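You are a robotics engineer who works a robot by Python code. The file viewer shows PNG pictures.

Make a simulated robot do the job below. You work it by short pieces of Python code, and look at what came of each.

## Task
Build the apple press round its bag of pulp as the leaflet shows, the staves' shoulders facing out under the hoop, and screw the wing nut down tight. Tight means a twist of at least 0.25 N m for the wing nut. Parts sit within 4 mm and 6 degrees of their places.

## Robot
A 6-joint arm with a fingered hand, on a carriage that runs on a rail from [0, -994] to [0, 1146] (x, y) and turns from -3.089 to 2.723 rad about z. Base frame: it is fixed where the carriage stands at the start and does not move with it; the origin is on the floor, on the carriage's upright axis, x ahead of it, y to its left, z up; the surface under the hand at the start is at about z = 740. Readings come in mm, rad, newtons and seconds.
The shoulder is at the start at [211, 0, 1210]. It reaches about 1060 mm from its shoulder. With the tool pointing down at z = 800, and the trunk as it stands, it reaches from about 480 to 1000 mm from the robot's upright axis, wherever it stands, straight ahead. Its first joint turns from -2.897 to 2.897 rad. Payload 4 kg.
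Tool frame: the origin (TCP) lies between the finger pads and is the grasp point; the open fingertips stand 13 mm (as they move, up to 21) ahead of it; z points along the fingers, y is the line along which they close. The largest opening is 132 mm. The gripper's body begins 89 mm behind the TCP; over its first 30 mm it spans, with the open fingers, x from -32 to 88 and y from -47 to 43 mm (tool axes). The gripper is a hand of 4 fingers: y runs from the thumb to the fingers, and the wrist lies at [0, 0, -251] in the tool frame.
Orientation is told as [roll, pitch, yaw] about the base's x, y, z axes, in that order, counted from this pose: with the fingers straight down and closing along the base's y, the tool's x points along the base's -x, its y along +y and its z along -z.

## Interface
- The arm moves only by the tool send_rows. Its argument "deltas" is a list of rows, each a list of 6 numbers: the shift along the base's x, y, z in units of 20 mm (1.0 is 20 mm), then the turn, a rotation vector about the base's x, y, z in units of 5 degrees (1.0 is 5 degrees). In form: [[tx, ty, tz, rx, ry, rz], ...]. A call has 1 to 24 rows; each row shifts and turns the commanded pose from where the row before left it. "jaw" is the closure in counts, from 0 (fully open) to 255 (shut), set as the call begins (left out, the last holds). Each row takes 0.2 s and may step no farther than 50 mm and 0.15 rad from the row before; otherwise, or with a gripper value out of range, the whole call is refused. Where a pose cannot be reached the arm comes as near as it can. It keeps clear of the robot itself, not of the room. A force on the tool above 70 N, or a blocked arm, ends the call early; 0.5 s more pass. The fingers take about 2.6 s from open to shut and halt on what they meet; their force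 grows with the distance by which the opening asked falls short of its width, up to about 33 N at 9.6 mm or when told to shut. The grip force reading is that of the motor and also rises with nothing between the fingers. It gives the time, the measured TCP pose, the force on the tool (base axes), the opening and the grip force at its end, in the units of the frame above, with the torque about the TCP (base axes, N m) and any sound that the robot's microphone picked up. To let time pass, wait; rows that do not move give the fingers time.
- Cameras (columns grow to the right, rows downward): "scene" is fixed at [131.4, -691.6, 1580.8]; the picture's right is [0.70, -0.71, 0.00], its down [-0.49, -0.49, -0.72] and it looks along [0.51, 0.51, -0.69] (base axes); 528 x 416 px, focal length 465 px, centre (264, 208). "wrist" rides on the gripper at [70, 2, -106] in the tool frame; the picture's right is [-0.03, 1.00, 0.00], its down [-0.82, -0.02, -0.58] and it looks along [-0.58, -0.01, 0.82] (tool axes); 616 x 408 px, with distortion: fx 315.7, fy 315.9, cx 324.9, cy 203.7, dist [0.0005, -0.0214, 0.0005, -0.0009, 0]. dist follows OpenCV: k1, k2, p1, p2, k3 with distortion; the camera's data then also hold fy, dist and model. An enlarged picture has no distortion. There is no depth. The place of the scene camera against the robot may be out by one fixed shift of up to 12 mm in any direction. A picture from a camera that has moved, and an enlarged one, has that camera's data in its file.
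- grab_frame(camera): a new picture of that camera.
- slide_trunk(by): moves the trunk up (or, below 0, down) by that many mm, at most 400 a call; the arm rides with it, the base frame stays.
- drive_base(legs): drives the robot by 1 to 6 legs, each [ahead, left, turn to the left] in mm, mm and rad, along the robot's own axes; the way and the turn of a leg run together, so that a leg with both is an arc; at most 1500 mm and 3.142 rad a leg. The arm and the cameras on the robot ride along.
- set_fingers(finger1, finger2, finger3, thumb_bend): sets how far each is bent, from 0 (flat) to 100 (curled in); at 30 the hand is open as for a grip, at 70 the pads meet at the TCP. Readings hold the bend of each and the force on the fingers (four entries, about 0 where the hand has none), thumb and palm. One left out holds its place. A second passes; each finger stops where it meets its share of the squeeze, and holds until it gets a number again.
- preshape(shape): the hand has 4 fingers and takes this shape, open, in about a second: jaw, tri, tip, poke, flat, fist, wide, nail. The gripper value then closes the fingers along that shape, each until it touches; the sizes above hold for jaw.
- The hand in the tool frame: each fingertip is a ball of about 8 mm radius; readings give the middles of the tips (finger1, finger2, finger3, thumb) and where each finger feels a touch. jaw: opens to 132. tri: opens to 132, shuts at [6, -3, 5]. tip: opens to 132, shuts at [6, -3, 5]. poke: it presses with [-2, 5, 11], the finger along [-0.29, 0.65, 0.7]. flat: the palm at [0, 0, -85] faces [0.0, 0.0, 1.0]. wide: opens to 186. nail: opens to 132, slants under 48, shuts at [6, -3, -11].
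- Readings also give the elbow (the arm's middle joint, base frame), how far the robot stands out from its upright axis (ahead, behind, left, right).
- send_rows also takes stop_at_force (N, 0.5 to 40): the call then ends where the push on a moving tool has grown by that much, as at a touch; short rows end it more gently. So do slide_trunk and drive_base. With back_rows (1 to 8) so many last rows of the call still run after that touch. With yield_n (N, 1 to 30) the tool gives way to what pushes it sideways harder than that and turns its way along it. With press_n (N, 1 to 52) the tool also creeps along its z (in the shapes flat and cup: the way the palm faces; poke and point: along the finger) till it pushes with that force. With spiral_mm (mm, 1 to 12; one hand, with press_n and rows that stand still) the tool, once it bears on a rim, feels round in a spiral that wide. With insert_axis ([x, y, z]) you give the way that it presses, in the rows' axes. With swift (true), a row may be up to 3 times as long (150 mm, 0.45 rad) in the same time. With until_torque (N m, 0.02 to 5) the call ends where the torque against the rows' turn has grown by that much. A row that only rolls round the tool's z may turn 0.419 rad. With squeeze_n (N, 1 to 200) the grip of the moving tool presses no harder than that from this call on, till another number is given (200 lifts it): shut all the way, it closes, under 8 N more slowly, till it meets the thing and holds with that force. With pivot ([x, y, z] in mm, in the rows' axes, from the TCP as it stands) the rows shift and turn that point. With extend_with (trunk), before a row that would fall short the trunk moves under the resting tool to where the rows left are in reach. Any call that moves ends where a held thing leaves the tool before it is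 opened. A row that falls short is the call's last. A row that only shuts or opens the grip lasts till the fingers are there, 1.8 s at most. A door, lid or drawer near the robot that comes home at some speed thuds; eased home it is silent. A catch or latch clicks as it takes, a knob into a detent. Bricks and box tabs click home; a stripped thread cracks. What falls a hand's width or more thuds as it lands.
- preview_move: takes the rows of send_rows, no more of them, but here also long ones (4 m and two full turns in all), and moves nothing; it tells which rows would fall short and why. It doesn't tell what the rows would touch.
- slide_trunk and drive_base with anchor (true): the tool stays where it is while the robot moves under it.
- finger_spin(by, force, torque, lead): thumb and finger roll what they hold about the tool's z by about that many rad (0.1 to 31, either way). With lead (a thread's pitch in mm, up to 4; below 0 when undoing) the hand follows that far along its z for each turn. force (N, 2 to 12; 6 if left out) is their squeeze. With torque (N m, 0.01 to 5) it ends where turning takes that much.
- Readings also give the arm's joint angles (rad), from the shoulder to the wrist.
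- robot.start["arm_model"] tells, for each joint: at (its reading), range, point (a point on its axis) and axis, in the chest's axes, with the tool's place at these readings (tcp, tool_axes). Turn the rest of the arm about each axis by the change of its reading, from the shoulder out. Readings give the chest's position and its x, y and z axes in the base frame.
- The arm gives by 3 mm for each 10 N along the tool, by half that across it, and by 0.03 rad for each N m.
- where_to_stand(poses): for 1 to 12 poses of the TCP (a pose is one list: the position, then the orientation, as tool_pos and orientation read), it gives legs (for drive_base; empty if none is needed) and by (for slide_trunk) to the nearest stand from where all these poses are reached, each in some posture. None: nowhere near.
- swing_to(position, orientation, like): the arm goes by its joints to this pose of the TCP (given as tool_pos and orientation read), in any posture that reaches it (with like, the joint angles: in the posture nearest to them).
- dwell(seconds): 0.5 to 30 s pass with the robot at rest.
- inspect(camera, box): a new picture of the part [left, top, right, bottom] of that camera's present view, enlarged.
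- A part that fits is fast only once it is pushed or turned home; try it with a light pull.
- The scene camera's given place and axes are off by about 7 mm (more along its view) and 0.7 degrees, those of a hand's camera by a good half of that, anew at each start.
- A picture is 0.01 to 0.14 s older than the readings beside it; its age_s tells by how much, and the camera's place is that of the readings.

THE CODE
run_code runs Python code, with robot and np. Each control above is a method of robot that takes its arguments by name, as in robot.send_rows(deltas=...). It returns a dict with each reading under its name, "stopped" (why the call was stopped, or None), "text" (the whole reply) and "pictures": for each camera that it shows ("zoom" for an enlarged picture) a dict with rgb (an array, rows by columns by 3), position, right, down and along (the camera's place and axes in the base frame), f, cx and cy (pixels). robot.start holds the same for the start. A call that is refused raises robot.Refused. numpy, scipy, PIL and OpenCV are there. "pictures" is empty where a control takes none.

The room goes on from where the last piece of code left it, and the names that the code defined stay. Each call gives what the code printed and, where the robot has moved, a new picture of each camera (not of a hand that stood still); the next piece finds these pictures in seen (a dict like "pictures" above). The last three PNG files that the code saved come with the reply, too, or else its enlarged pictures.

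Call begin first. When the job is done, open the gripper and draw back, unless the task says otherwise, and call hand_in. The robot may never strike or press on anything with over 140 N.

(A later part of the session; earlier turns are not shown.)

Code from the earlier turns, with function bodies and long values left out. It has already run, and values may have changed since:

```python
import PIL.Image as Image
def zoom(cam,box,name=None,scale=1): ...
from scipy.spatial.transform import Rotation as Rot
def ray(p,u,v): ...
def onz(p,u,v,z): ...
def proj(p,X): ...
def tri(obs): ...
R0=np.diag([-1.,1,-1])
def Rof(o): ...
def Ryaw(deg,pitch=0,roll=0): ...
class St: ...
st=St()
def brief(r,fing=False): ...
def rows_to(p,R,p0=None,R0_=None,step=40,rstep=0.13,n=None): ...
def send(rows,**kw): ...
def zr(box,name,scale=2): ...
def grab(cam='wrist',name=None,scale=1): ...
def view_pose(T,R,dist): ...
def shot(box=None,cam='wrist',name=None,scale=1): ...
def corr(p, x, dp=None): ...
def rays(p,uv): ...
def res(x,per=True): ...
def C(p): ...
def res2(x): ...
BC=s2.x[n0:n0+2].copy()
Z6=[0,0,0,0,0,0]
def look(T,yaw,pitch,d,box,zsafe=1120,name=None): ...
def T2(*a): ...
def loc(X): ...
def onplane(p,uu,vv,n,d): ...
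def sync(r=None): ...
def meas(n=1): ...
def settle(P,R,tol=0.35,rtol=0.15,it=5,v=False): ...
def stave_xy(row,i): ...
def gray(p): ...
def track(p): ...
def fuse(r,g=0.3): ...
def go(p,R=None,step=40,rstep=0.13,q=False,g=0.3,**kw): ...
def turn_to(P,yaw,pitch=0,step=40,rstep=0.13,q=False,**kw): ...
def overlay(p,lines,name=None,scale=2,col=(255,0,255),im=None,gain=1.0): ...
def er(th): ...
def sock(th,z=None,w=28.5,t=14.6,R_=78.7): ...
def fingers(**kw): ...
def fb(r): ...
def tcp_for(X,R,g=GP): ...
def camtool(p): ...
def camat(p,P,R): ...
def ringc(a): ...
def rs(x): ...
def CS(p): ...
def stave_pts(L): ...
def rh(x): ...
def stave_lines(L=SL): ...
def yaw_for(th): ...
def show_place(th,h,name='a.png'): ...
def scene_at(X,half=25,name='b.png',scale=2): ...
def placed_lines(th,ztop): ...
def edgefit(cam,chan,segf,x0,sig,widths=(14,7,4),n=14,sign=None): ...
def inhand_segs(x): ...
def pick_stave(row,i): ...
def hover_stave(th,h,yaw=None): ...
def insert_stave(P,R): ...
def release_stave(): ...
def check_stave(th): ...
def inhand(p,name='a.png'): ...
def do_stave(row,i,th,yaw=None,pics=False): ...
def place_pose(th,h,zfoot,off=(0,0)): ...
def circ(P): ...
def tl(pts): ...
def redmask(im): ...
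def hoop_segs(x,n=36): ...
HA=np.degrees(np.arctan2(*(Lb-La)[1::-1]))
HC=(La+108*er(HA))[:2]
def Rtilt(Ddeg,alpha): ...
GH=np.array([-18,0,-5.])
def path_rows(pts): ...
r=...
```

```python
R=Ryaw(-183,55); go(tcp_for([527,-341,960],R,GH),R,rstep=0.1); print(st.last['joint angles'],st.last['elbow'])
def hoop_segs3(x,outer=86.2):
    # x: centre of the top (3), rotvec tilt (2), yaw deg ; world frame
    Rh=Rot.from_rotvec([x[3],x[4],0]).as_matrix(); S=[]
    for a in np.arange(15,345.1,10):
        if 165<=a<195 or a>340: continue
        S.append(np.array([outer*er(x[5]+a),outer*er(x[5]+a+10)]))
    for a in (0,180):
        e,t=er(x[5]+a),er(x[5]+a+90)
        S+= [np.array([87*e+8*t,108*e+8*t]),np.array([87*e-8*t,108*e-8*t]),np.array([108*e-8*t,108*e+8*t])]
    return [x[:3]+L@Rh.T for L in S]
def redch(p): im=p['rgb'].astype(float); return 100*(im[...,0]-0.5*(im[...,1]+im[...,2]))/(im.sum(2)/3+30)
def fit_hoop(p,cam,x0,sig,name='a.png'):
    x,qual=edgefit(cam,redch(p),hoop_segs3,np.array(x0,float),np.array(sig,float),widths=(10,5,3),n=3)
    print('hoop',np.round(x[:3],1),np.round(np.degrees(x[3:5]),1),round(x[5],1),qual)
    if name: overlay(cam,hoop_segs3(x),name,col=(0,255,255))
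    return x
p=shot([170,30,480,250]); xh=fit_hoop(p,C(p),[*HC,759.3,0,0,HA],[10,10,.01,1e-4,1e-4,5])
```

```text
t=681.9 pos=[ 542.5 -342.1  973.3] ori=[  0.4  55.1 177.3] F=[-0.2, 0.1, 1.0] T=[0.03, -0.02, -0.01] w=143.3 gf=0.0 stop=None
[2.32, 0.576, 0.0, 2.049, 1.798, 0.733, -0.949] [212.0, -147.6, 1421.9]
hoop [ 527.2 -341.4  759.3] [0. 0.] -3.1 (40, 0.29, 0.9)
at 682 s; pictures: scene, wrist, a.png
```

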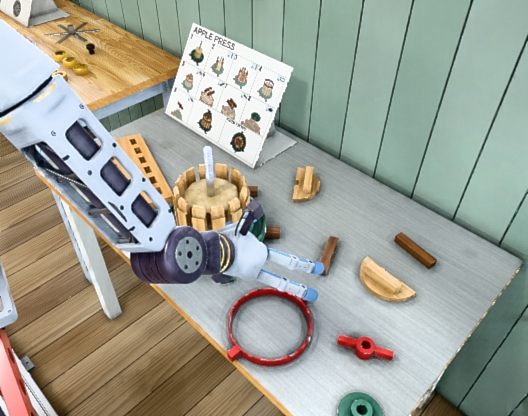

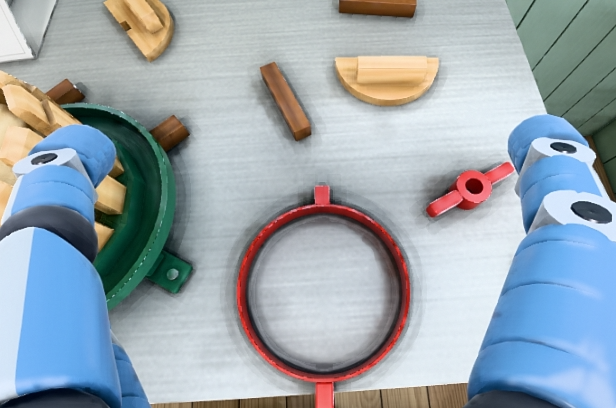

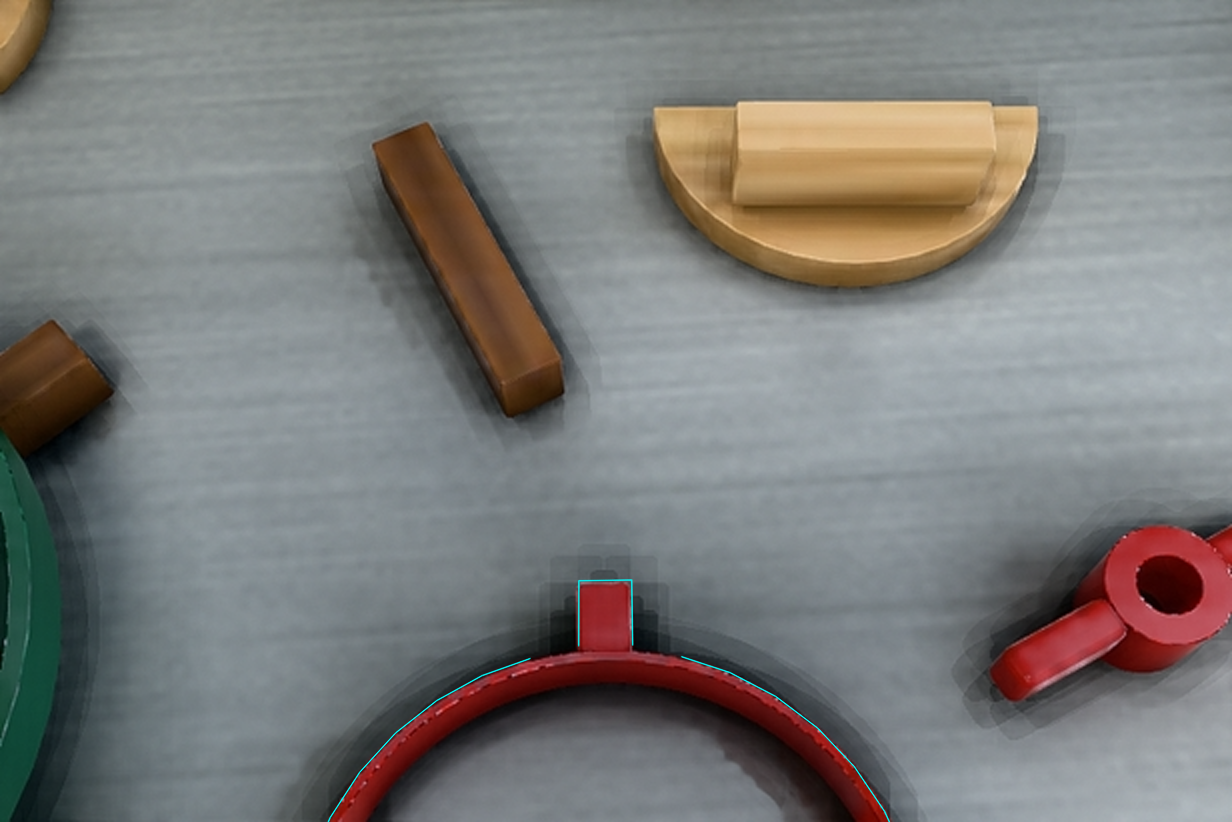

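```python
HC=xh[:2].copy(); HA=xh[5]; R=Ryaw(HA-180,55); st.yaw=HA-180
fingers(finger2=0,finger3=0)
go(tcp_for([*HC,860],R,GH),R,step=25); r=go(tcp_for([*HC,790],R,GH),R,step=10,stop_at_force=3)
p=shot(); xh=fit_hoop(p,C(p),[*HC,759.3,0,0,HA],[10,10,.01,1e-4,1e-4,5]); fb(st.last); print(st.last['joint angles'])
scene_at(np.r_[HC,790],70,'b.png');
```

```text
t=684.7 pos=[ 540.5 -341.9  872.7] ori=[  0.3  55.1 177.2] F=[-0.7, 0.9, -0.2] T=[0.01, 0.03, 0.01] w=143.3 gf=0.1 stop=None
t=687.8 pos=[ 541.3 -342.9  803. ] ori=[  0.3  54.9 177.3] F=[-0.2, -0.4, -0.3] T=[-0.02, 0.0, 0.05] w=143.3 gf=0.2 stop=None
hoop [ 525.1 -340.9  759.3] [ 0. -0.] -2.8 (73, 0.99, 0.51)
   bend=[25.0, 0.0, 0.0, 12.0] ff=[0.0, 0.0, 0.1, 0.0, 0.1, 0.0] tips=[[18.0, 78.4, 3.3], [-17.8, 104.6, -14.1], [-18.0, -106.9, -15.2], [18.1, -78.9, 2.7]] touch=None F=[0.7, -0.1, 0.3] T=[0.01, 0.0, 0.01] gf=0.0
[2.321, 0.948, 0.0, 1.981, 2.079, 0.843, -1.347]
at 688 s; pictures: scene, wrist, a.png, b.png
```

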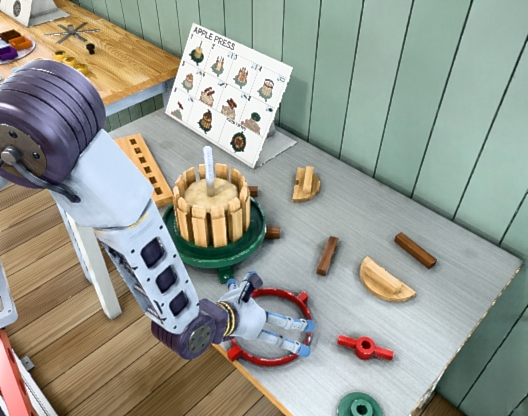

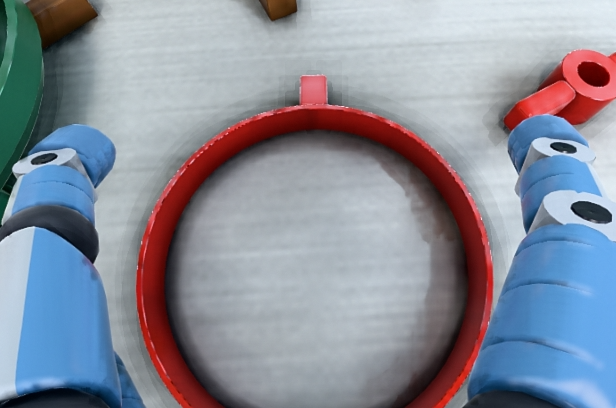

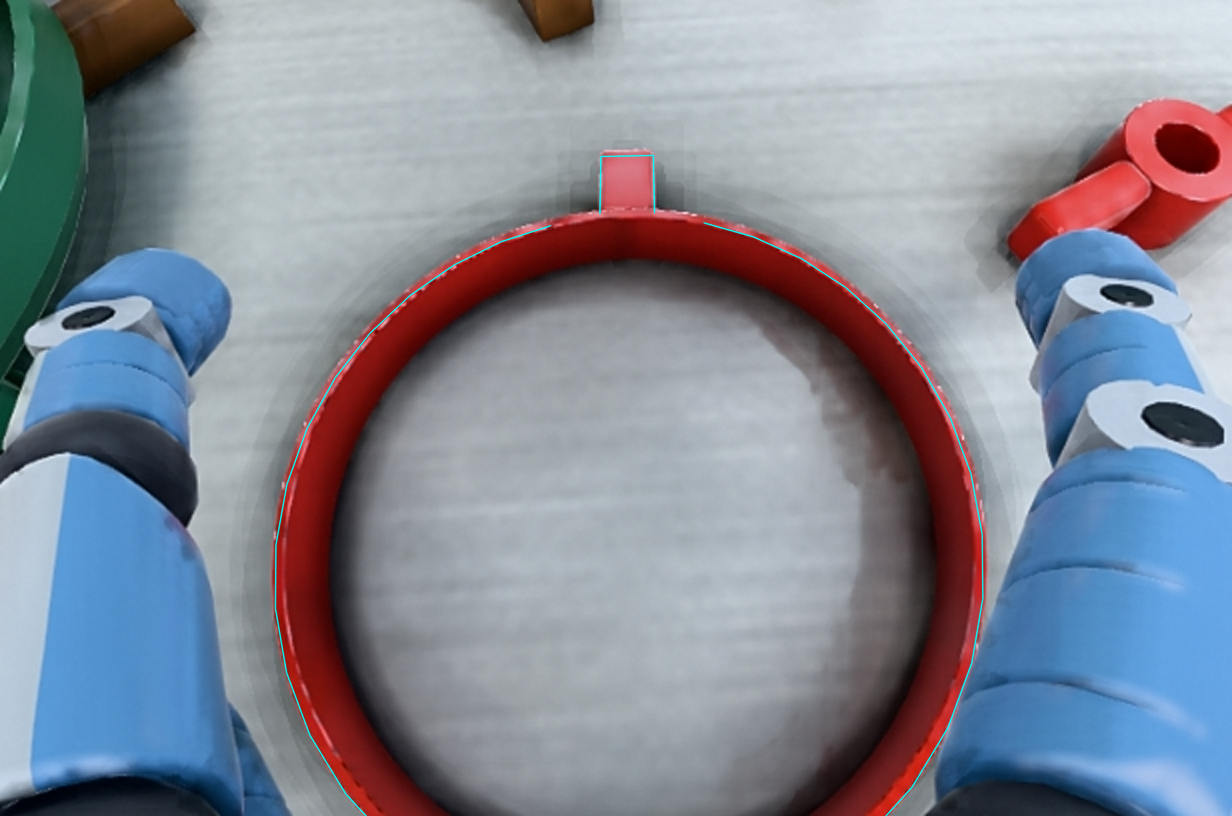

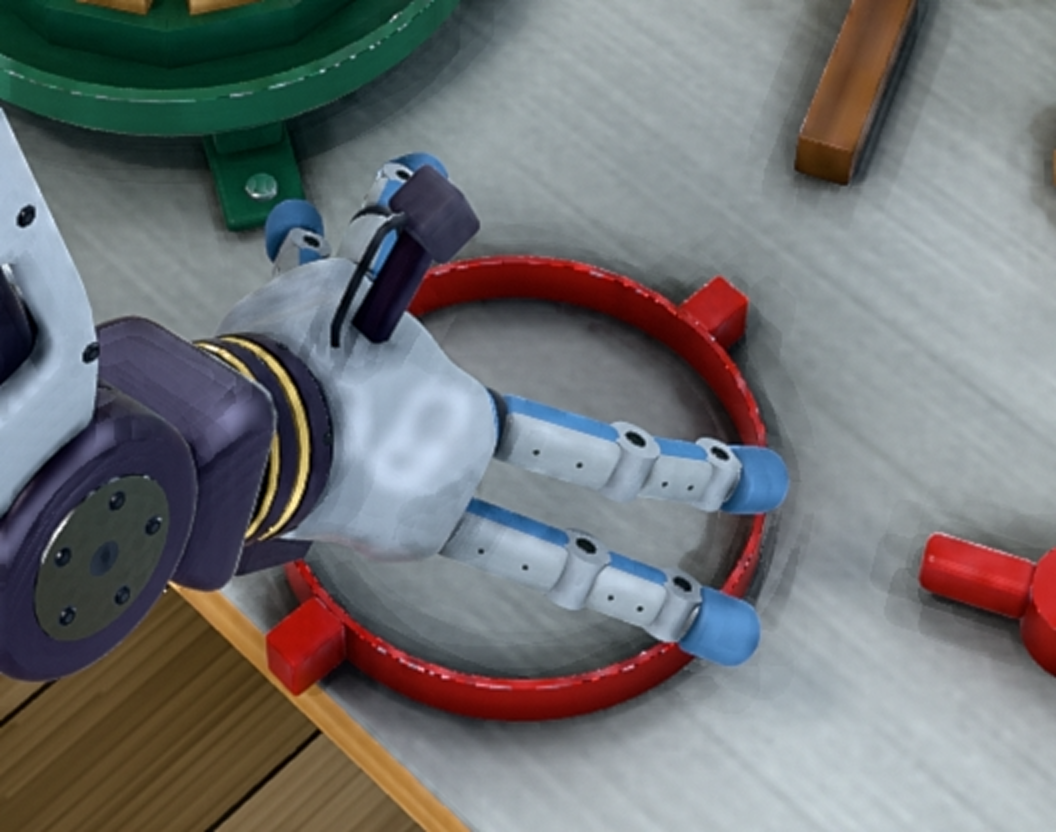

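```python
go(tcp_for([*HC,960],R,GH),R,step=25)
fingers(finger2=24,finger3=24,finger1=50,thumb_bend=50)
go([540,-340,1020],Ryaw(HA-180,0),rstep=0.1)
R=Ryaw(HA); TH=np.r_[HC,0]-er(HA)*80
turn_to([TH[0],TH[1],960],HA,0)
fingers(finger1=62,thumb_bend=62,finger2=26,finger3=26)
go([TH[0],TH[1],850],q=True); go([TH[0],TH[1],790],step=10,stop_at_force=3)
p=shot(); xh=fit_hoop(p,camat(p,st.p,st.R),[*HC,759.3,0,0,HA],[10,10,.01,1e-4,1e-4,5]); fb(st.last)
```

```text
t=690.2 pos=[ 542.2 -342.   972.5] ori=[  0.3  55.1 177.3] F=[0.2, 0.4, 0.4] T=[0.03, -0.04, 0.01] w=143.3 gf=0.0 stop=None
t=693.9 pos=[ 540.  -341.4 1020.8] ori=[  0.1  -0.2 176.6] F=[0.0, -0.6, -0.2] T=[0.02, 0.02, -0.02] w=76.9 gf=0.0 stop=None
t=700.0 pos=[ 447.4 -339.   959.3] ori=[-0.1 -0.2 -2.9] F=[-0.2, 0.4, -0.7] T=[0.0, 0.01, 0.01] w=63.3 gf=0.1 stop=None
t=705.2 pos=[ 445.5 -338.2  791. ] ori=[ 0.1  0.  -3.2] F=[-0.9, 0.2, 0.3] T=[0.03, 0.02, 0.02] w=27.5 gf=0.1 stop=None
hoop [ 528.1 -340.9  759.3] [-0. -0.] -2.9 (61, 0.4, 0.8)
   bend=[62.0, 26.0, 25.0, 62.0] ff=[0.0, 0.0, 0.0, 0.0, 0.1, 0.0] tips=[[17.6, 20.7, 4.9], [-17.7, 78.6, 2.8], [-17.9, -79.0, 3.8], [18.1, -21.1, 5.5]] touch=None F=[0.1, 0.4, -0.2] T=[0.0, 0.01, 0.01] gf=0.0
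at 706 s; pictures: scene, wrist, a.png
```

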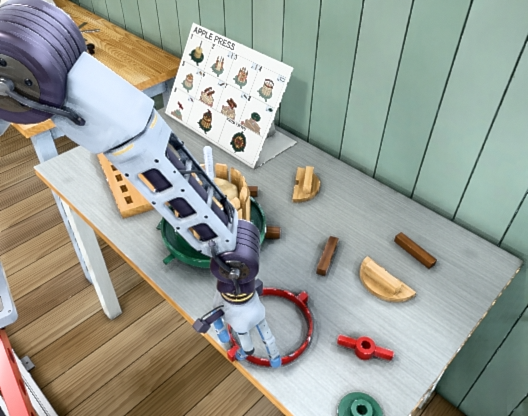

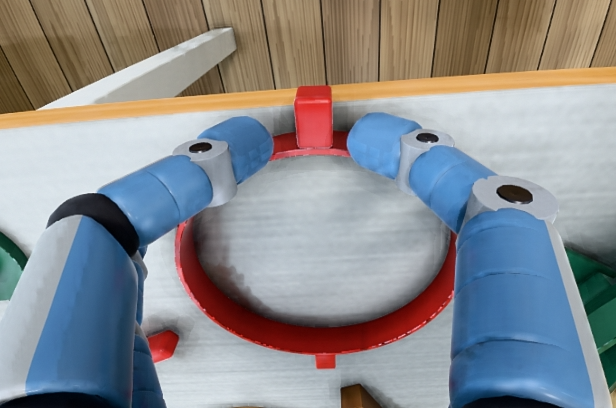

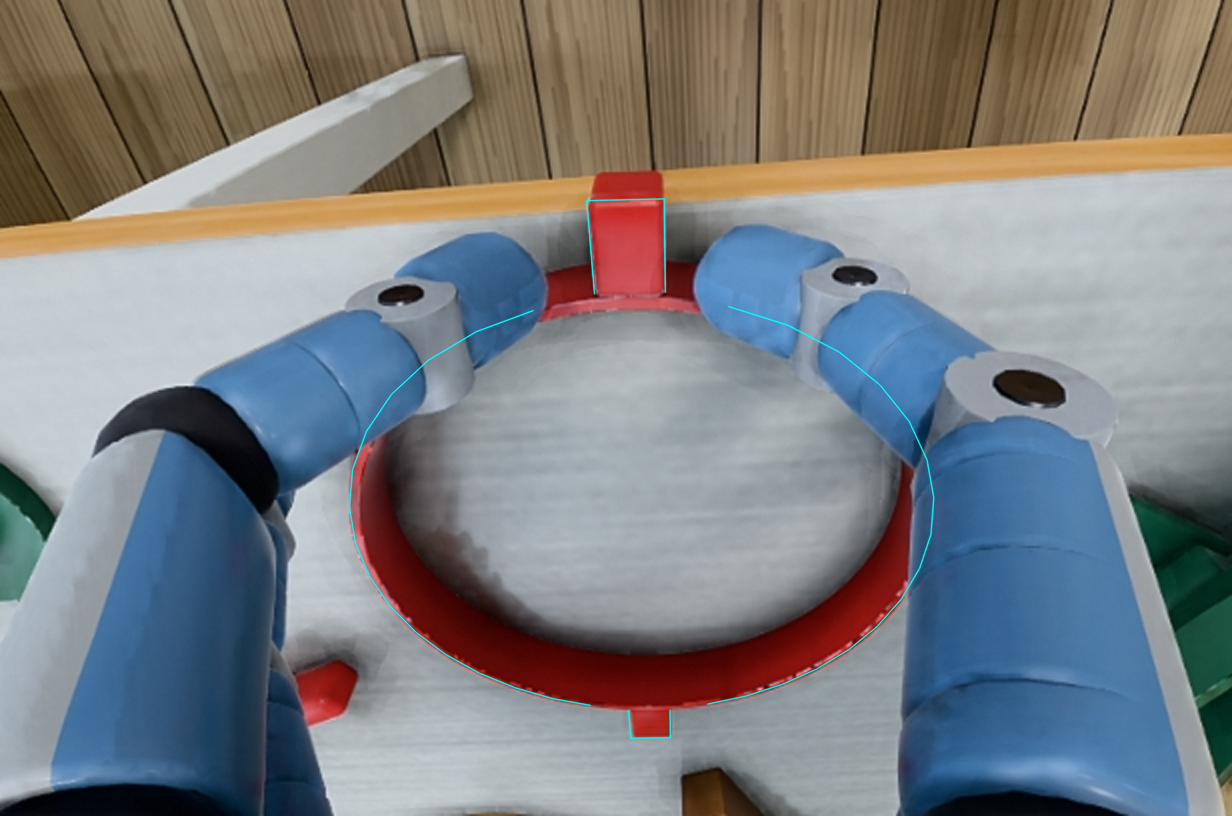

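```python
TH=np.r_[xh[:2],0]-er(HA)*80
r=go([TH[0],TH[1],756.5],step=3,stop_at_force=3); assert not r['stopped']
send([Z6],squeeze_n=45)
def fset(**kw):
    fingers(**kw); r=robot.dwell(seconds=0.5); st.last=r; fb(r); return r
fset(finger1=66,thumb_bend=66,finger2=31,finger3=31)
fset(finger1=68,thumb_bend=67)
fset(finger2=35,finger3=35)
```

```text
t=708.4 pos=[ 448.  -336.   757.9] ori=[ 0.1 -0.1 -3.2] F=[-0.6, 0.2, 0.6] T=[0.0, -0.02, -0.04] w=27.5 gf=0.1 stop=None
   bend=[66.0, 31.0, 31.0, 67.0] ff=[1.7, 0.0, 0.2, 0.0, 1.2, 0.1] tips=[[17.6, 14.0, 4.3], [-18.7, 72.6, 4.8], [-18.1, -71.7, 5.3], [17.6, -15.5, 5.9]] touch=[[18.2, 7.1, 4.7], None, None, [18.2, -9.5, 6.2]] F=[-0.6, 1.0, -0.3] T=[0.0, -0.03, -0.02] gf=1.8
   bend=[66.0, 31.0, 31.0, 67.0] ff=[8.5, 0.0, 0.0, 0.0, 8.2, 0.0] tips=[[17.9, 12.9, 8.0], [-18.7, 72.6, 4.8], [-18.1, -71.7, 5.3], [18.6, -14.7, 5.4]] touch=[[18.4, 8.0, 7.9], None, None, [19.0, -9.0, 5.8]] F=[0.6, 0.4, 0.7] T=[0.02, -0.01, 0.0] gf=8.8
   bend=[66.0, 35.0, 36.0, 66.0] ff=[4.7, 3.3, 3.4, 0.0, 5.3, 0.0] tips=[[18.0, 13.1, 7.1], [-18.3, 65.3, 6.2], [-17.4, -62.7, 5.4], [18.1, -15.2, 5.5]] touch=[[17.8, 7.8, 7.2], [-21.8, 59.6, 5.0], [-23.2, -60.0, 4.5], [18.0, -9.1, 6.2]] F=[-0.6, -0.1, 0.3] T=[0.02, -0.05, -0.07] gf=8.4
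at 714 s; pictures: scene, wrist
```

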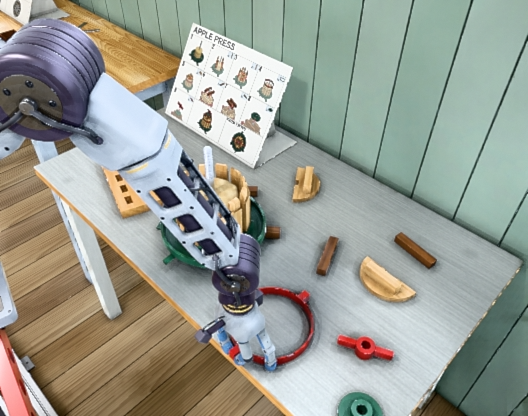

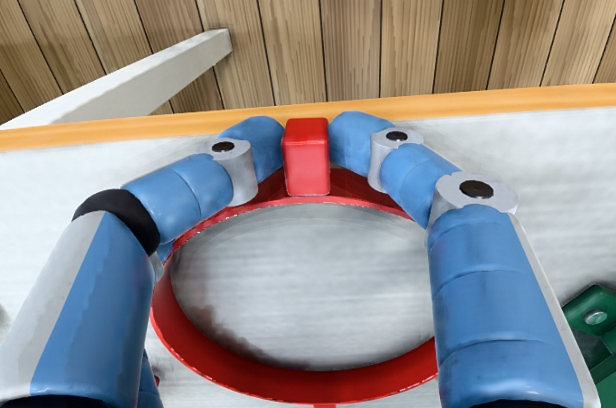

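```python
fset(finger1=70,thumb_bend=69)
fset(finger2=38,finger3=38)
```

```text
bend=[64.0, 36.0, 35.0, 68.0] ff=[12.4, 2.4, 0.1, 0.0, 13.6, 0.0] tips=[[18.6, 16.3, 8.0], [-18.0, 64.5, 4.7], [-18.0, -65.5, 6.4], [18.0, -8.3, 4.3]] touch=[[18.8, 11.7, 8.1], [-24.6, 60.6, 3.5], None, [18.5, -3.8, 3.7]] F=[-0.4, 0.2, -0.4] T=[0.11, -0.05, 0.08] gf=13.5
   bend=[66.0, 38.0, 39.0, 69.0] ff=[9.5, 4.0, 5.9, 0.0, 8.9, 0.1] tips=[[18.4, 13.9, 6.7], [-17.1, 61.4, 3.6], [-18.4, -59.0, 5.1], [20.1, -13.4, 6.9]] touch=[[18.5, 8.4, 6.7], [-22.3, 56.6, 4.2], [-24.1, -56.7, 4.7], [19.9, -8.2, 6.9]] F=[-0.9, -0.8, -0.9] T=[-0.03, -0.06, -0.09] gf=13.9
at 717 s; pictures: scene, wrist
```

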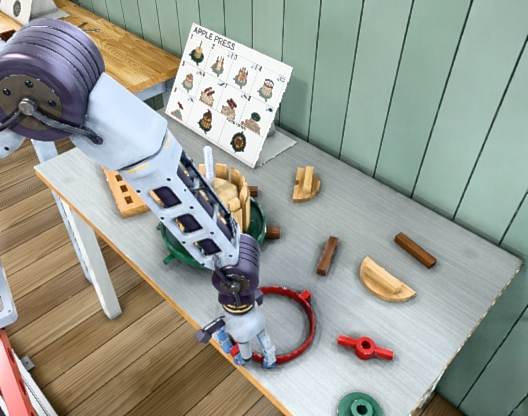

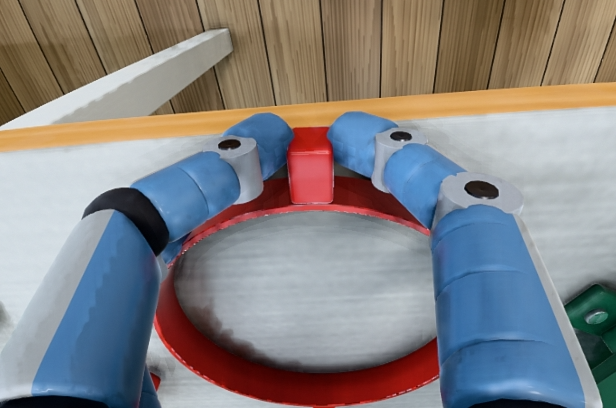

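```python
go(st.p+[0,0,8],step=2); 
for i in range(2):
    r=robot.dwell(seconds=1.5); fb(r); print(r['mean force'])
scene_at(np.r_[HC,760],55,'a.png');
```

```text
t=717.9 pos=[ 448.2 -335.4  764.2] ori=[-0.1 -0.1 -3.3] F=[-0.3, 0.1, -1.3] T=[0.0, 0.01, -0.14] w=11.7 gf=14.1 stop=None
   bend=[66.0, 38.0, 40.0, 69.0] ff=[9.7, 4.2, 5.5, 0.1, 8.7, 0.1] tips=[[18.4, 13.9, 6.7], [-17.9, 59.7, 5.6], [-17.4, -58.2, 4.9], [18.9, -13.3, 5.7]] touch=[[18.1, 8.8, 7.6], [-23.2, 56.6, 5.5], [-23.0, -53.7, 5.8], [19.2, -7.4, 6.2]] F=[0.4, -0.4, -2.2] T=[0.01, 0.03, -0.04] gf=13.9
[-0.16, -0.39, -2.19]
   bend=[66.0, 38.0, 40.0, 69.0] ff=[9.7, 4.2, 5.5, 0.0, 8.7, 0.0] tips=[[18.4, 13.9, 6.7], [-17.9, 59.7, 5.6], [-17.4, -58.2, 4.9], [18.9, -13.3, 5.7]] touch=[[18.6, 9.4, 6.9], [-23.0, 57.2, 5.6], [-22.7, -54.4, 4.8], [19.1, -6.9, 5.2]] F=[0.5, -0.1, -1.7] T=[0.05, 0.02, -0.03] gf=14.0
[-0.32, -0.06, -2.09]
at 721 s; pictures: scene, wrist, a.png
```

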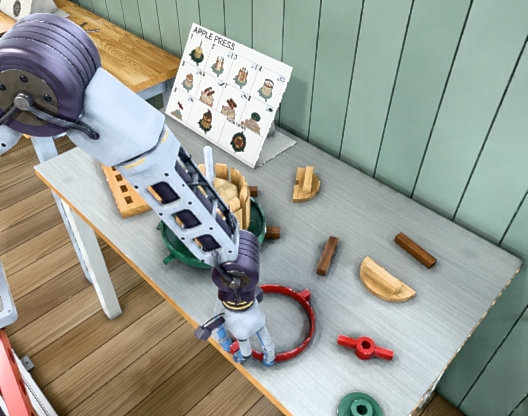

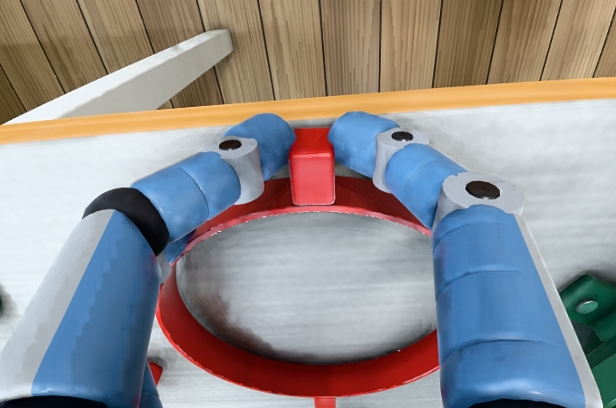

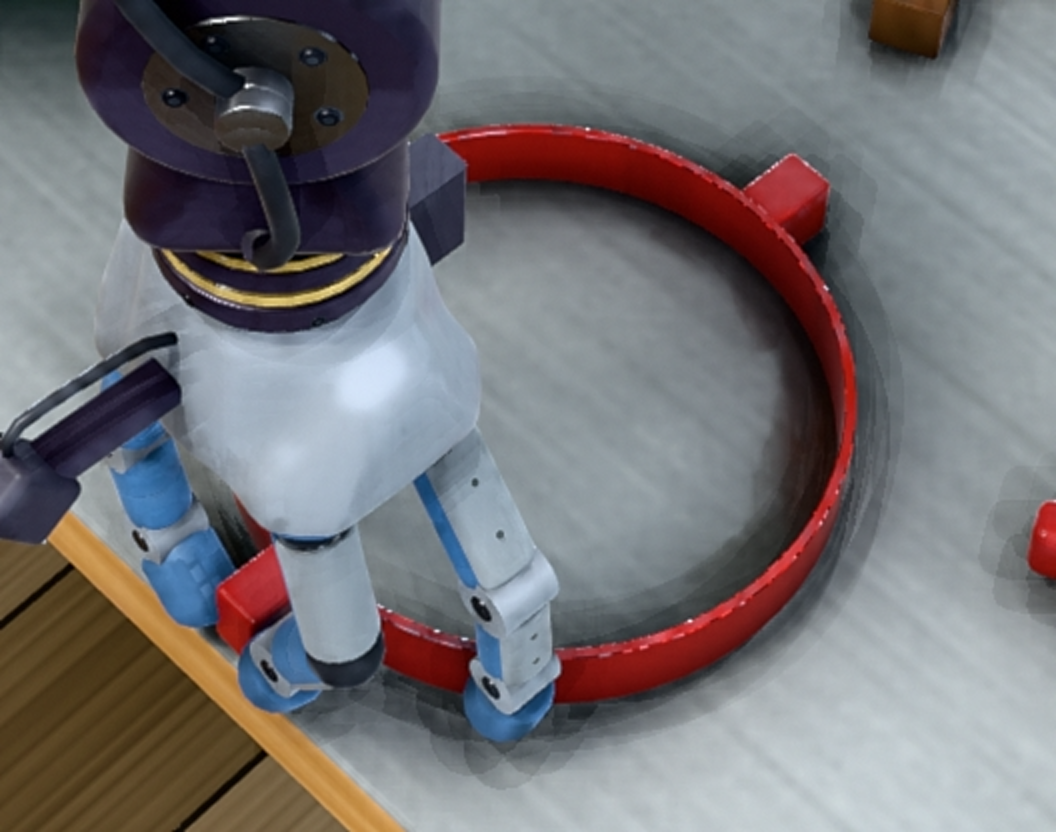

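```python
go(st.p-[0,0,7.5],step=2)
fset(finger2=26,finger3=26)
fset(finger1=58,thumb_bend=58)
go([st.p[0],st.p[1],800],step=8); go([480,-340,950],q=True)
turn_to([430,-390,1100],-135,0)
ims=[]
for b in (12,20,30):
    fingers(finger2=b,finger3=b,finger1=b,thumb_bend=b); r=robot.dwell(seconds=0.7); print(r['fingertips'],r['bend'])
    p=scene_at(st.p+[0,0,40],75,None)
    ims.append(overlay(CS(p),[tl([(-18,y,-100),(-18,y,15)]) for y in(-86,86)],scale=1))
Image.fromarray(np.hstack(ims)).save('a.png')
r=robot.preshape(shape='wide'); r=send([Z6],jaw=20); brief(r,True)
p=scene_at(st.p+[0,0,40],75,None); overlay(CS(p),[tl([(-18,y,-100),(-18,y,15)]) for y in(-86,86)],'b.png');
```

```text
t=722.0 pos=[ 448.2 -336.1  757.8] ori=[-0.1 -0.3 -3.3] F=[-0.3, -0.2, -1.7] T=[0.01, -0.12, -0.03] w=11.8 gf=13.3 stop=None
   bend=[63.0, 30.0, 30.0, 70.0] ff=[12.8, 0.1, 0.1, 0.0, 13.5, 0.0] tips=[[17.8, 19.0, 7.7], [-17.6, 74.7, 4.1], [-18.1, -73.8, 5.1], [19.0, -8.3, 5.8]] touch=[[18.5, 13.4, 8.0], None, None, [19.5, -2.7, 4.6]] F=[-0.4, -0.5, -1.0] T=[0.09, -0.03, 0.0] gf=12.9
   bend=[57.0, 26.0, 27.0, 56.0] ff=[0.0, 0.0, 0.1, 0.0, 0.0, 0.0] tips=[[18.2, 28.7, 5.0], [-17.1, 78.5, 3.0], [-17.8, -78.0, 2.6], [17.9, -29.8, 5.1]] touch=None F=[0.8, 0.2, 0.5] T=[0.03, 0.01, 0.0] gf=0.1
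t=726.6 pos=[ 448.3 -336.7  800.2] ori=[-0.3  0.2 -3.2] F=[-0.4, -1.0, -0.4] T=[-0.02, 0.0, -0.02] w=44.5 gf=0.0 stop=None
t=732.1 pos=[ 427.8 -390.5 1099.8] ori=[   0.1   -0.1 -134.6] F=[0.0, -0.3, 0.0] T=[0.09, 0.01, -0.01] w=44.5 gf=0.0 stop=None
[[17.9, 93.1, -3.7], [-18.2, 92.9, -4.2], [-17.5, -92.9, -4.5], [17.6, -91.6, -5.1]] [11.0, 12.0, 12.0, 10.0]
[[17.8, 84.6, -0.6], [-18.0, 85.2, -0.6], [-18.0, -84.4, 1.5], [18.3, -84.3, -0.2]] [20.0, 19.0, 20.0, 14.0]
[[17.9, 74.0, 5.1], [-17.9, 75.7, 5.6], [-18.4, -73.8, 5.1], [18.6, -73.6, 5.5]] [30.0, 29.0, 30.0, 25.0]
t=739.1 pos=[ 427.8 -390.4 1099.5] ori=[   0.1   -0.2 -134.6] F=[0.5, 0.3, 0.0] T=[-0.03, 0.0, 0.01] w=171.3 gf=0.0 stop=None
   bend=[12.0, 12.0, 12.0, 0.0] ff=[0.0, 0.0, 0.0, 0.0, 0.0, 0.1] tips=[[18.5, 93.3, -6.6], [-18.5, 93.2, -7.1], [-18.8, -92.7, -6.9], [18.3, -93.4, -7.8]] q=[2.244, 0.459, 0.0, 1.491, -0.003, 1.19, -0.12]
at 739 s; pictures: scene, wrist, a.png, b.png
```

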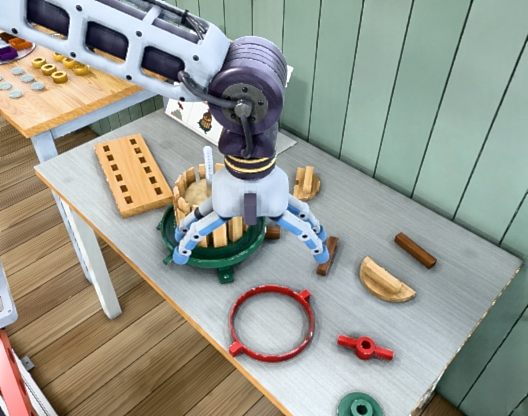

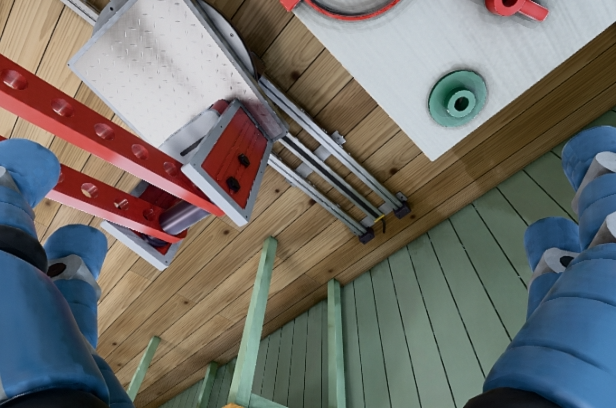

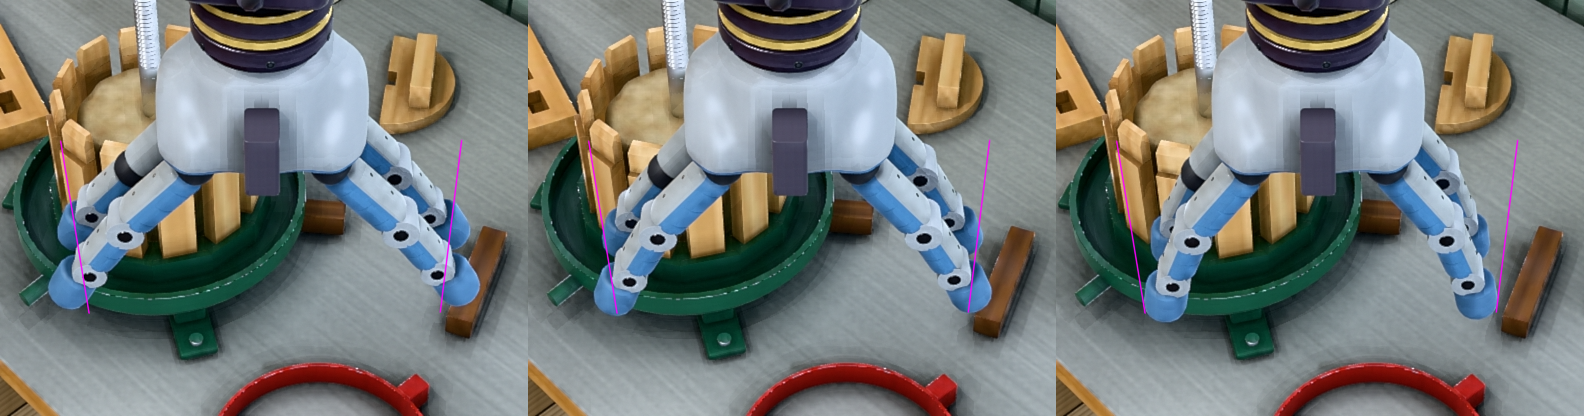

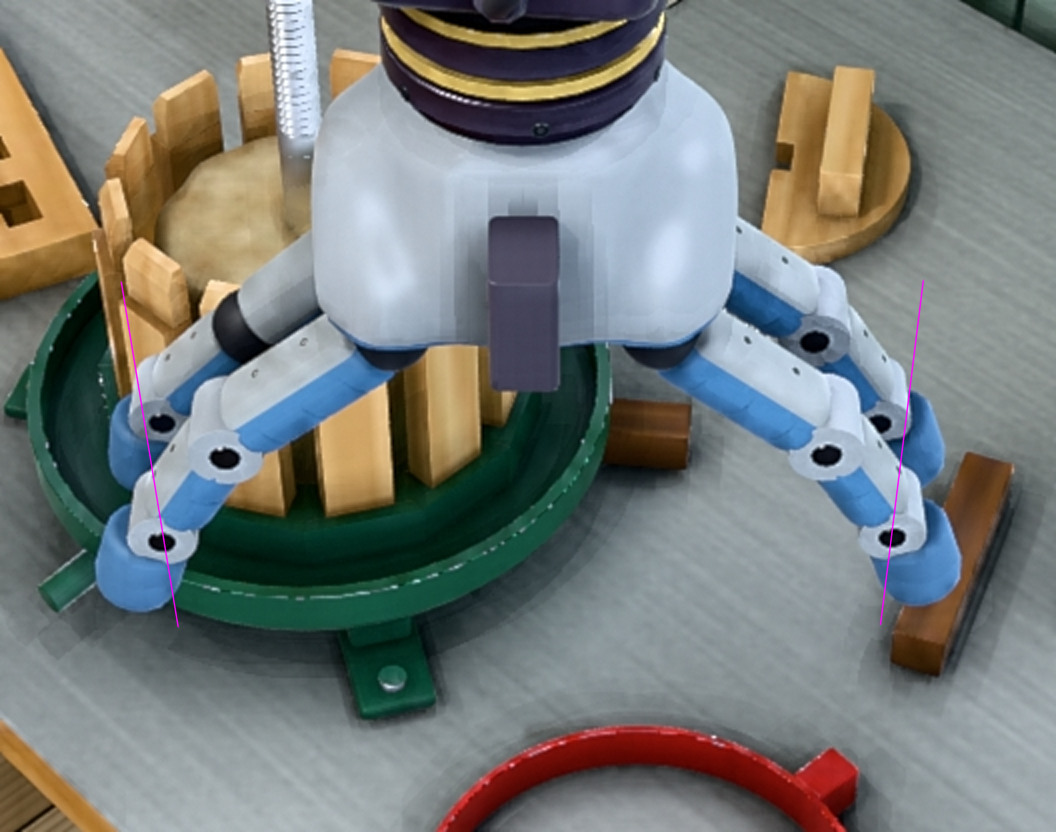

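```python
r=send([Z6],jaw=0); brief(r,True)
AL=45; GH=np.array([-18,0,-6.5])
turn_to([540,-340,1040],-183,0)
R=Ryaw(-183,AL); go(tcp_for([530,-338,900],R,GH),R,rstep=0.1,step=25)
p=shot([150,130,490,400]); xh=fit_hoop(p,camat(p,st.p,st.R),[*(HC+[5,3]),759.3,0,0,HA],[10,10,.01,1e-4,1e-4,5],None); xh=fit_hoop(p,camat(p,st.p,st.R),xh,[10,10,.01,1e-4,1e-4,5])
xh2=fit_hoop(p,C(p),xh,[10,10,.01,1e-4,1e-4,5],None)
```

```text
t=739.9 pos=[ 427.8 -390.4 1099.5] ori=[   0.1   -0.2 -134.6] F=[-0.4, 0.2, 0.6] T=[-0.02, 0.02, 0.01] w=184.7 gf=0.0 stop=None
   bend=[1.0, 1.0, 1.0, 0.0] ff=[0.0, 0.1, 0.0, 0.0, 0.0, 0.1] tips=[[18.6, 103.6, -12.8], [-17.9, 103.3, -13.2], [-18.4, -102.7, -12.9], [18.4, -99.9, -14.4]] q=[2.244, 0.459, 0.0, 1.491, -0.003, 1.19, -0.12]
t=741.7 pos=[ 540.4 -339.2 1037.2] ori=[  0.1  -0.3 177.1] F=[0.4, 0.2, -0.1] T=[0.0, -0.01, 0.0] w=184.7 gf=0.2 stop=None
t=743.7 pos=[ 546.7 -340.4  908. ] ori=[  0.   45.1 177. ] F=[-0.1, -0.5, 0.1] T=[0.01, -0.02, 0.0] w=184.7 gf=0.0 stop=None
hoop [ 536.2 -336.7  759.3] [ 0. -0.] -4.1 (101, 1.05, 0.46)
hoop [ 536.2 -336.7  759.3] [ 0. -0.] -4.1 (101, 1.0, 0.47)
hoop [ 534.7 -337.6  759.3] [ 0. -0.] -4.0 (101, 0.29, 0.95)
at 744 s; pictures: scene, wrist, a.png
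```

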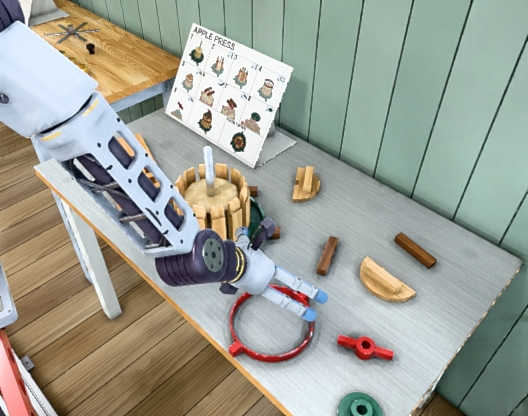

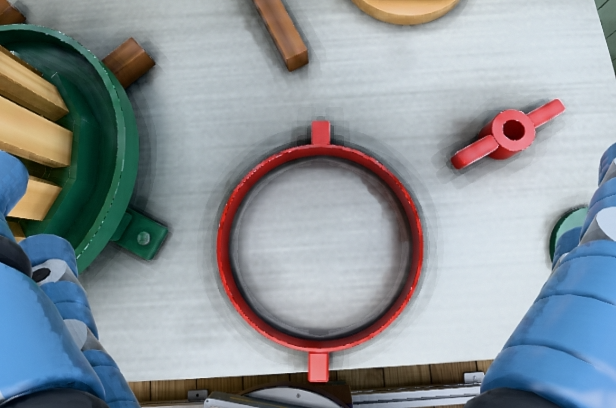

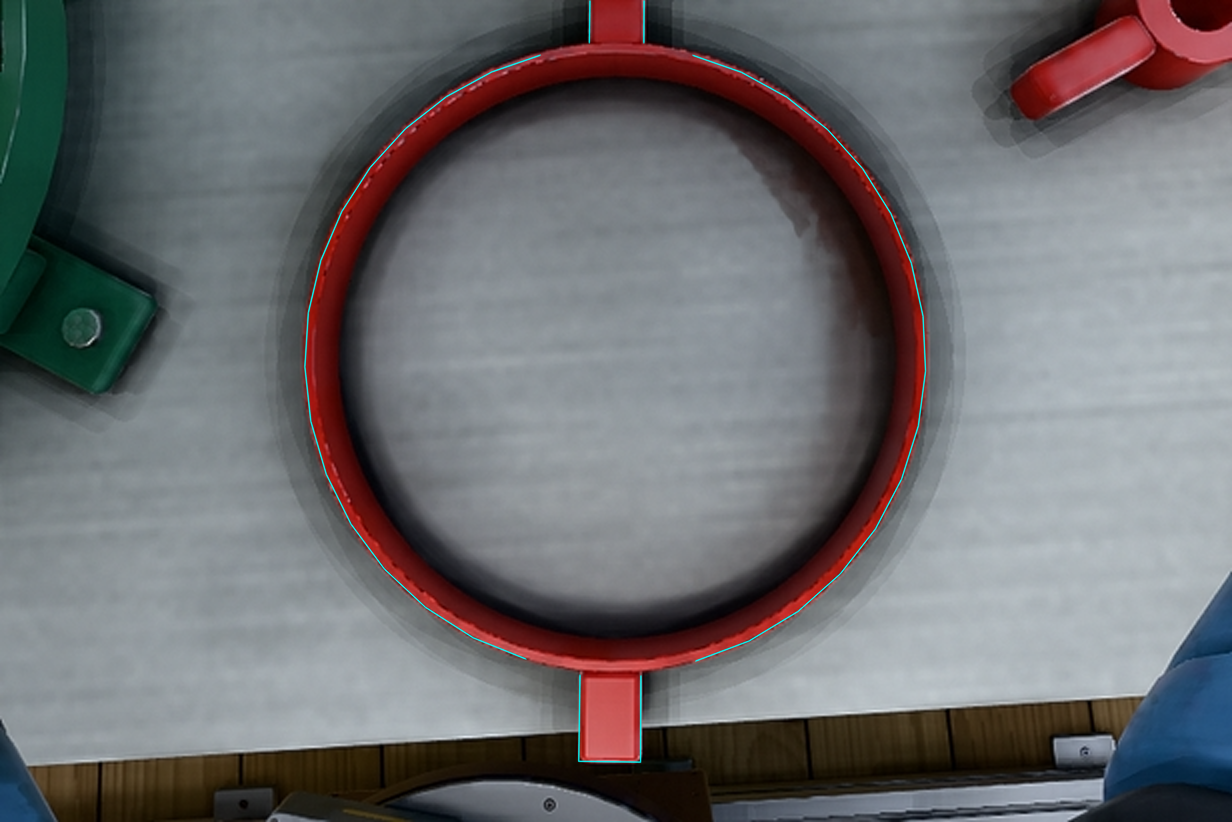

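```python
HC=np.array([535.3,-337.3]); HA=-4.05; AL=48; GH=np.array([-18,0,-17.5])
R=Ryaw(HA-180,AL); st.yaw=HA-180
go(tcp_for([*HC,840],R,GH),R,step=20); go(tcp_for([*HC,795],R,GH),R,step=10,stop_at_force=3)
p=shot(); xh=fit_hoop(p,camat(p,st.p,st.R),[*HC,759.3,0,0,HA],[10,10,.01,1e-4,1e-4,5],None)
assert np.linalg.norm(xh[:2]-HC)<4
HC=(HC+xh[:2])/2
r=go(tcp_for([*HC,762],R,GH),R,step=3,stop_at_force=2.5); fb(r)
if not r['stopped']:
    for j in (12,20,28):
        send([Z6],jaw=j,squeeze_n=200); r=robot.dwell(seconds=0.5); fb(r); print(r['grip_width'])
        if min(r['finger forces'][1:3])>3: break
scene_at(np.r_[HC,790],70,'b.png');
```

```text
t=745.4 pos=[ 561.1 -340.3  841.4] ori=[  0.5  48.2 176.2] F=[0.3, -1.1, -0.3] T=[-0.01, 0.04, -0.01] w=184.7 gf=0.0 stop=None
t=747.7 pos=[ 558.7 -336.8  796. ] ori=[  0.5  48.2 176.2] F=[0.3, -0.8, -0.2] T=[-0.01, 0.02, 0.0] w=184.7 gf=0.0 stop=None
hoop [ 534.6 -337.1  759.3] [ 0. -0.] -4.1 (69, 0.69, 0.61)
t=750.9 pos=[ 558.8 -338.7  762.2] ori=[ -0.3  48.2 175.7] F=[0.8, 0.7, -0.5] T=[-0.01, -0.03, -0.01] w=184.7 gf=0.0 stop=None
   bend=[1.0, 1.0, 1.0, 0.0] ff=[0.0, 0.2, 0.0, 0.0, 0.0, 0.1] tips=[[18.6, 103.6, -12.8], [-17.9, 103.3, -13.2], [-18.4, -102.7, -12.9], [18.4, -99.9, -14.4]] touch=None F=[0.8, 0.7, -0.5] T=[-0.01, -0.03, -0.01] gf=0.0
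   bend=[7.0, 7.0, 9.0, 0.0] ff=[0.0, 2.4, 2.7, 0.0, 0.1, 0.0] tips=[[18.1, 96.8, -8.7], [-17.7, 97.9, -10.7], [-18.1, -96.6, -8.8], [18.4, -97.1, -10.9]] touch=[None, [-20.9, 85.5, -21.3], [-20.3, -85.5, -20.1], None] F=[0.5, -0.5, 2.3] T=[0.03, 0.08, 0.02] gf=0.0
177.4
   bend=[11.0, 9.0, 9.0, 0.0] ff=[0.0, 7.0, 6.5, 0.1, 0.1, 0.0] tips=[[18.6, 94.1, -8.2], [-17.9, 94.7, -9.8], [-18.2, -95.9, -9.3], [18.6, -93.5, -8.2]] touch=[None, [-19.0, 85.3, -18.9], [-18.1, -86.0, -19.2], None] F=[-1.4, -0.5, 3.3] T=[-0.03, 0.09, -0.01] gf=0.1
173.5
at 754 s; pictures: scene, wrist, b.png
```

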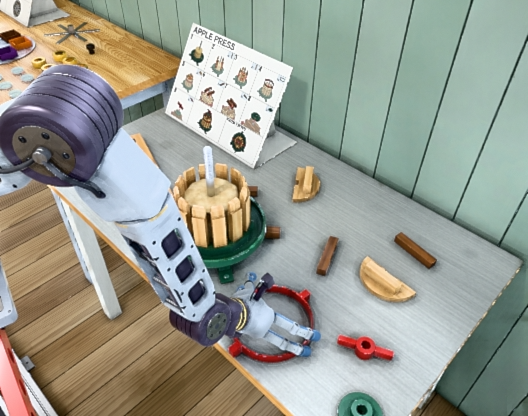

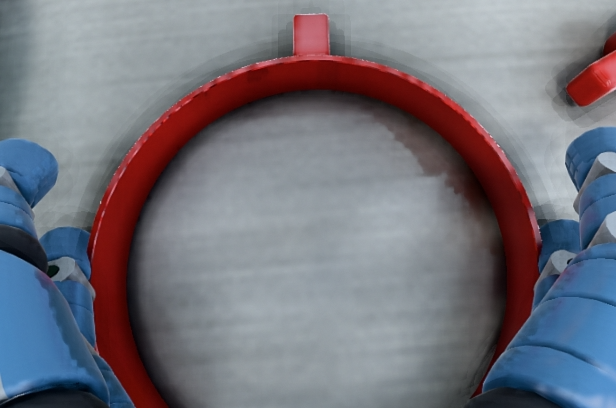

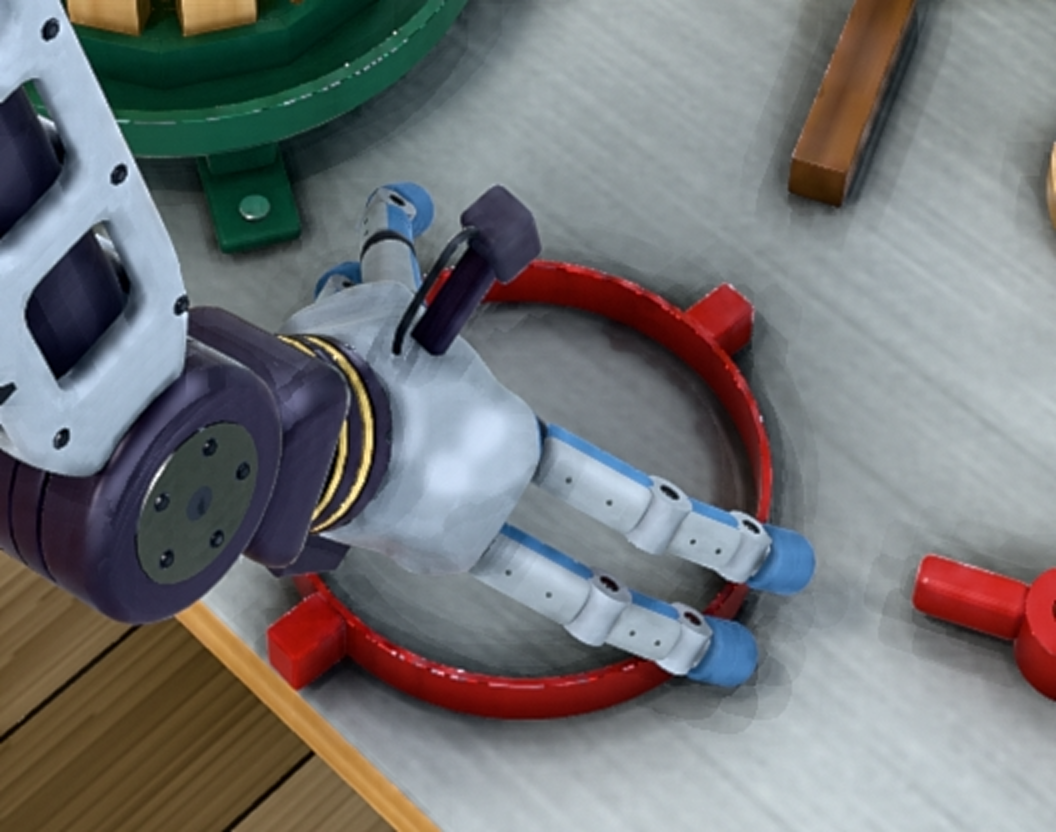

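```python
for j in (30,40):
    send([Z6],jaw=j); r=robot.dwell(seconds=0.5); fb(r); print(r['grip_width'])
    if min(r['finger forces'][1:3])>13: break
go(st.p+[0,0,12],step=2)
for i in range(2):
    r=robot.dwell(seconds=1.5); fb(r); print(r['mean force'])
scene_at(np.r_[HC,790],70,'b.png');
```

```text
bend=[16.0, 10.0, 9.0, 8.0] ff=[0.0, 8.7, 8.0, 0.0, 0.0, 0.1] tips=[[17.6, 89.5, -5.4], [-17.7, 95.1, -8.5], [-18.7, -95.0, -9.1], [18.4, -90.4, -4.8]] touch=[None, [-19.3, 84.8, -18.9], [-18.7, -85.9, -17.7], None] F=[-1.7, -0.1, 4.0] T=[-0.03, 0.12, -0.02] gf=0.0
166.9
   bend=[19.0, 10.0, 10.0, 14.0] ff=[0.0, 13.8, 14.2, 0.0, 0.0, 0.0] tips=[[17.4, 86.8, -2.9], [-18.4, 94.7, -6.3], [-18.0, -94.4, -6.6], [18.1, -86.3, -1.3]] touch=[None, [-19.8, 85.5, -16.9], [-19.4, -85.3, -16.3], None] F=[-3.3, 0.6, 7.7] T=[0.02, 0.21, 0.05] gf=0.0
165.7
t=758.9 pos=[ 559.6 -338.8  775.9] ori=[ -0.1  48.  176. ] F=[-0.2, -0.8, 0.1] T=[0.0, -0.04, 0.01] w=129.5 gf=0.1 stop=None
   bend=[19.0, 19.0, 19.0, 12.0] ff=[0.0, 0.1, 0.1, 0.1, 0.1, 0.0] tips=[[17.4, 86.8, -2.9], [-17.9, 86.1, -2.6], [-17.8, -85.3, -1.7], [18.1, -86.3, -1.3]] touch=None F=[0.0, 0.1, -0.4] T=[0.0, 0.0, 0.04] gf=0.0
[0.02, 0.04, -0.04]
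   bend=[19.0, 19.0, 19.0, 12.0] ff=[0.0, 0.0, 0.1, 0.1, 0.0, 0.1] tips=[[17.4, 86.8, -2.9], [-17.9, 86.1, -2.6], [-17.8, -85.3, -1.7], [18.1, -86.3, -1.3]] touch=None F=[1.2, 0.4, 0.4] T=[0.01, -0.03, -0.01] gf=0.0
[0.22, -0.15, 0.05]
at 762 s; pictures: scene, wrist, b.png
```

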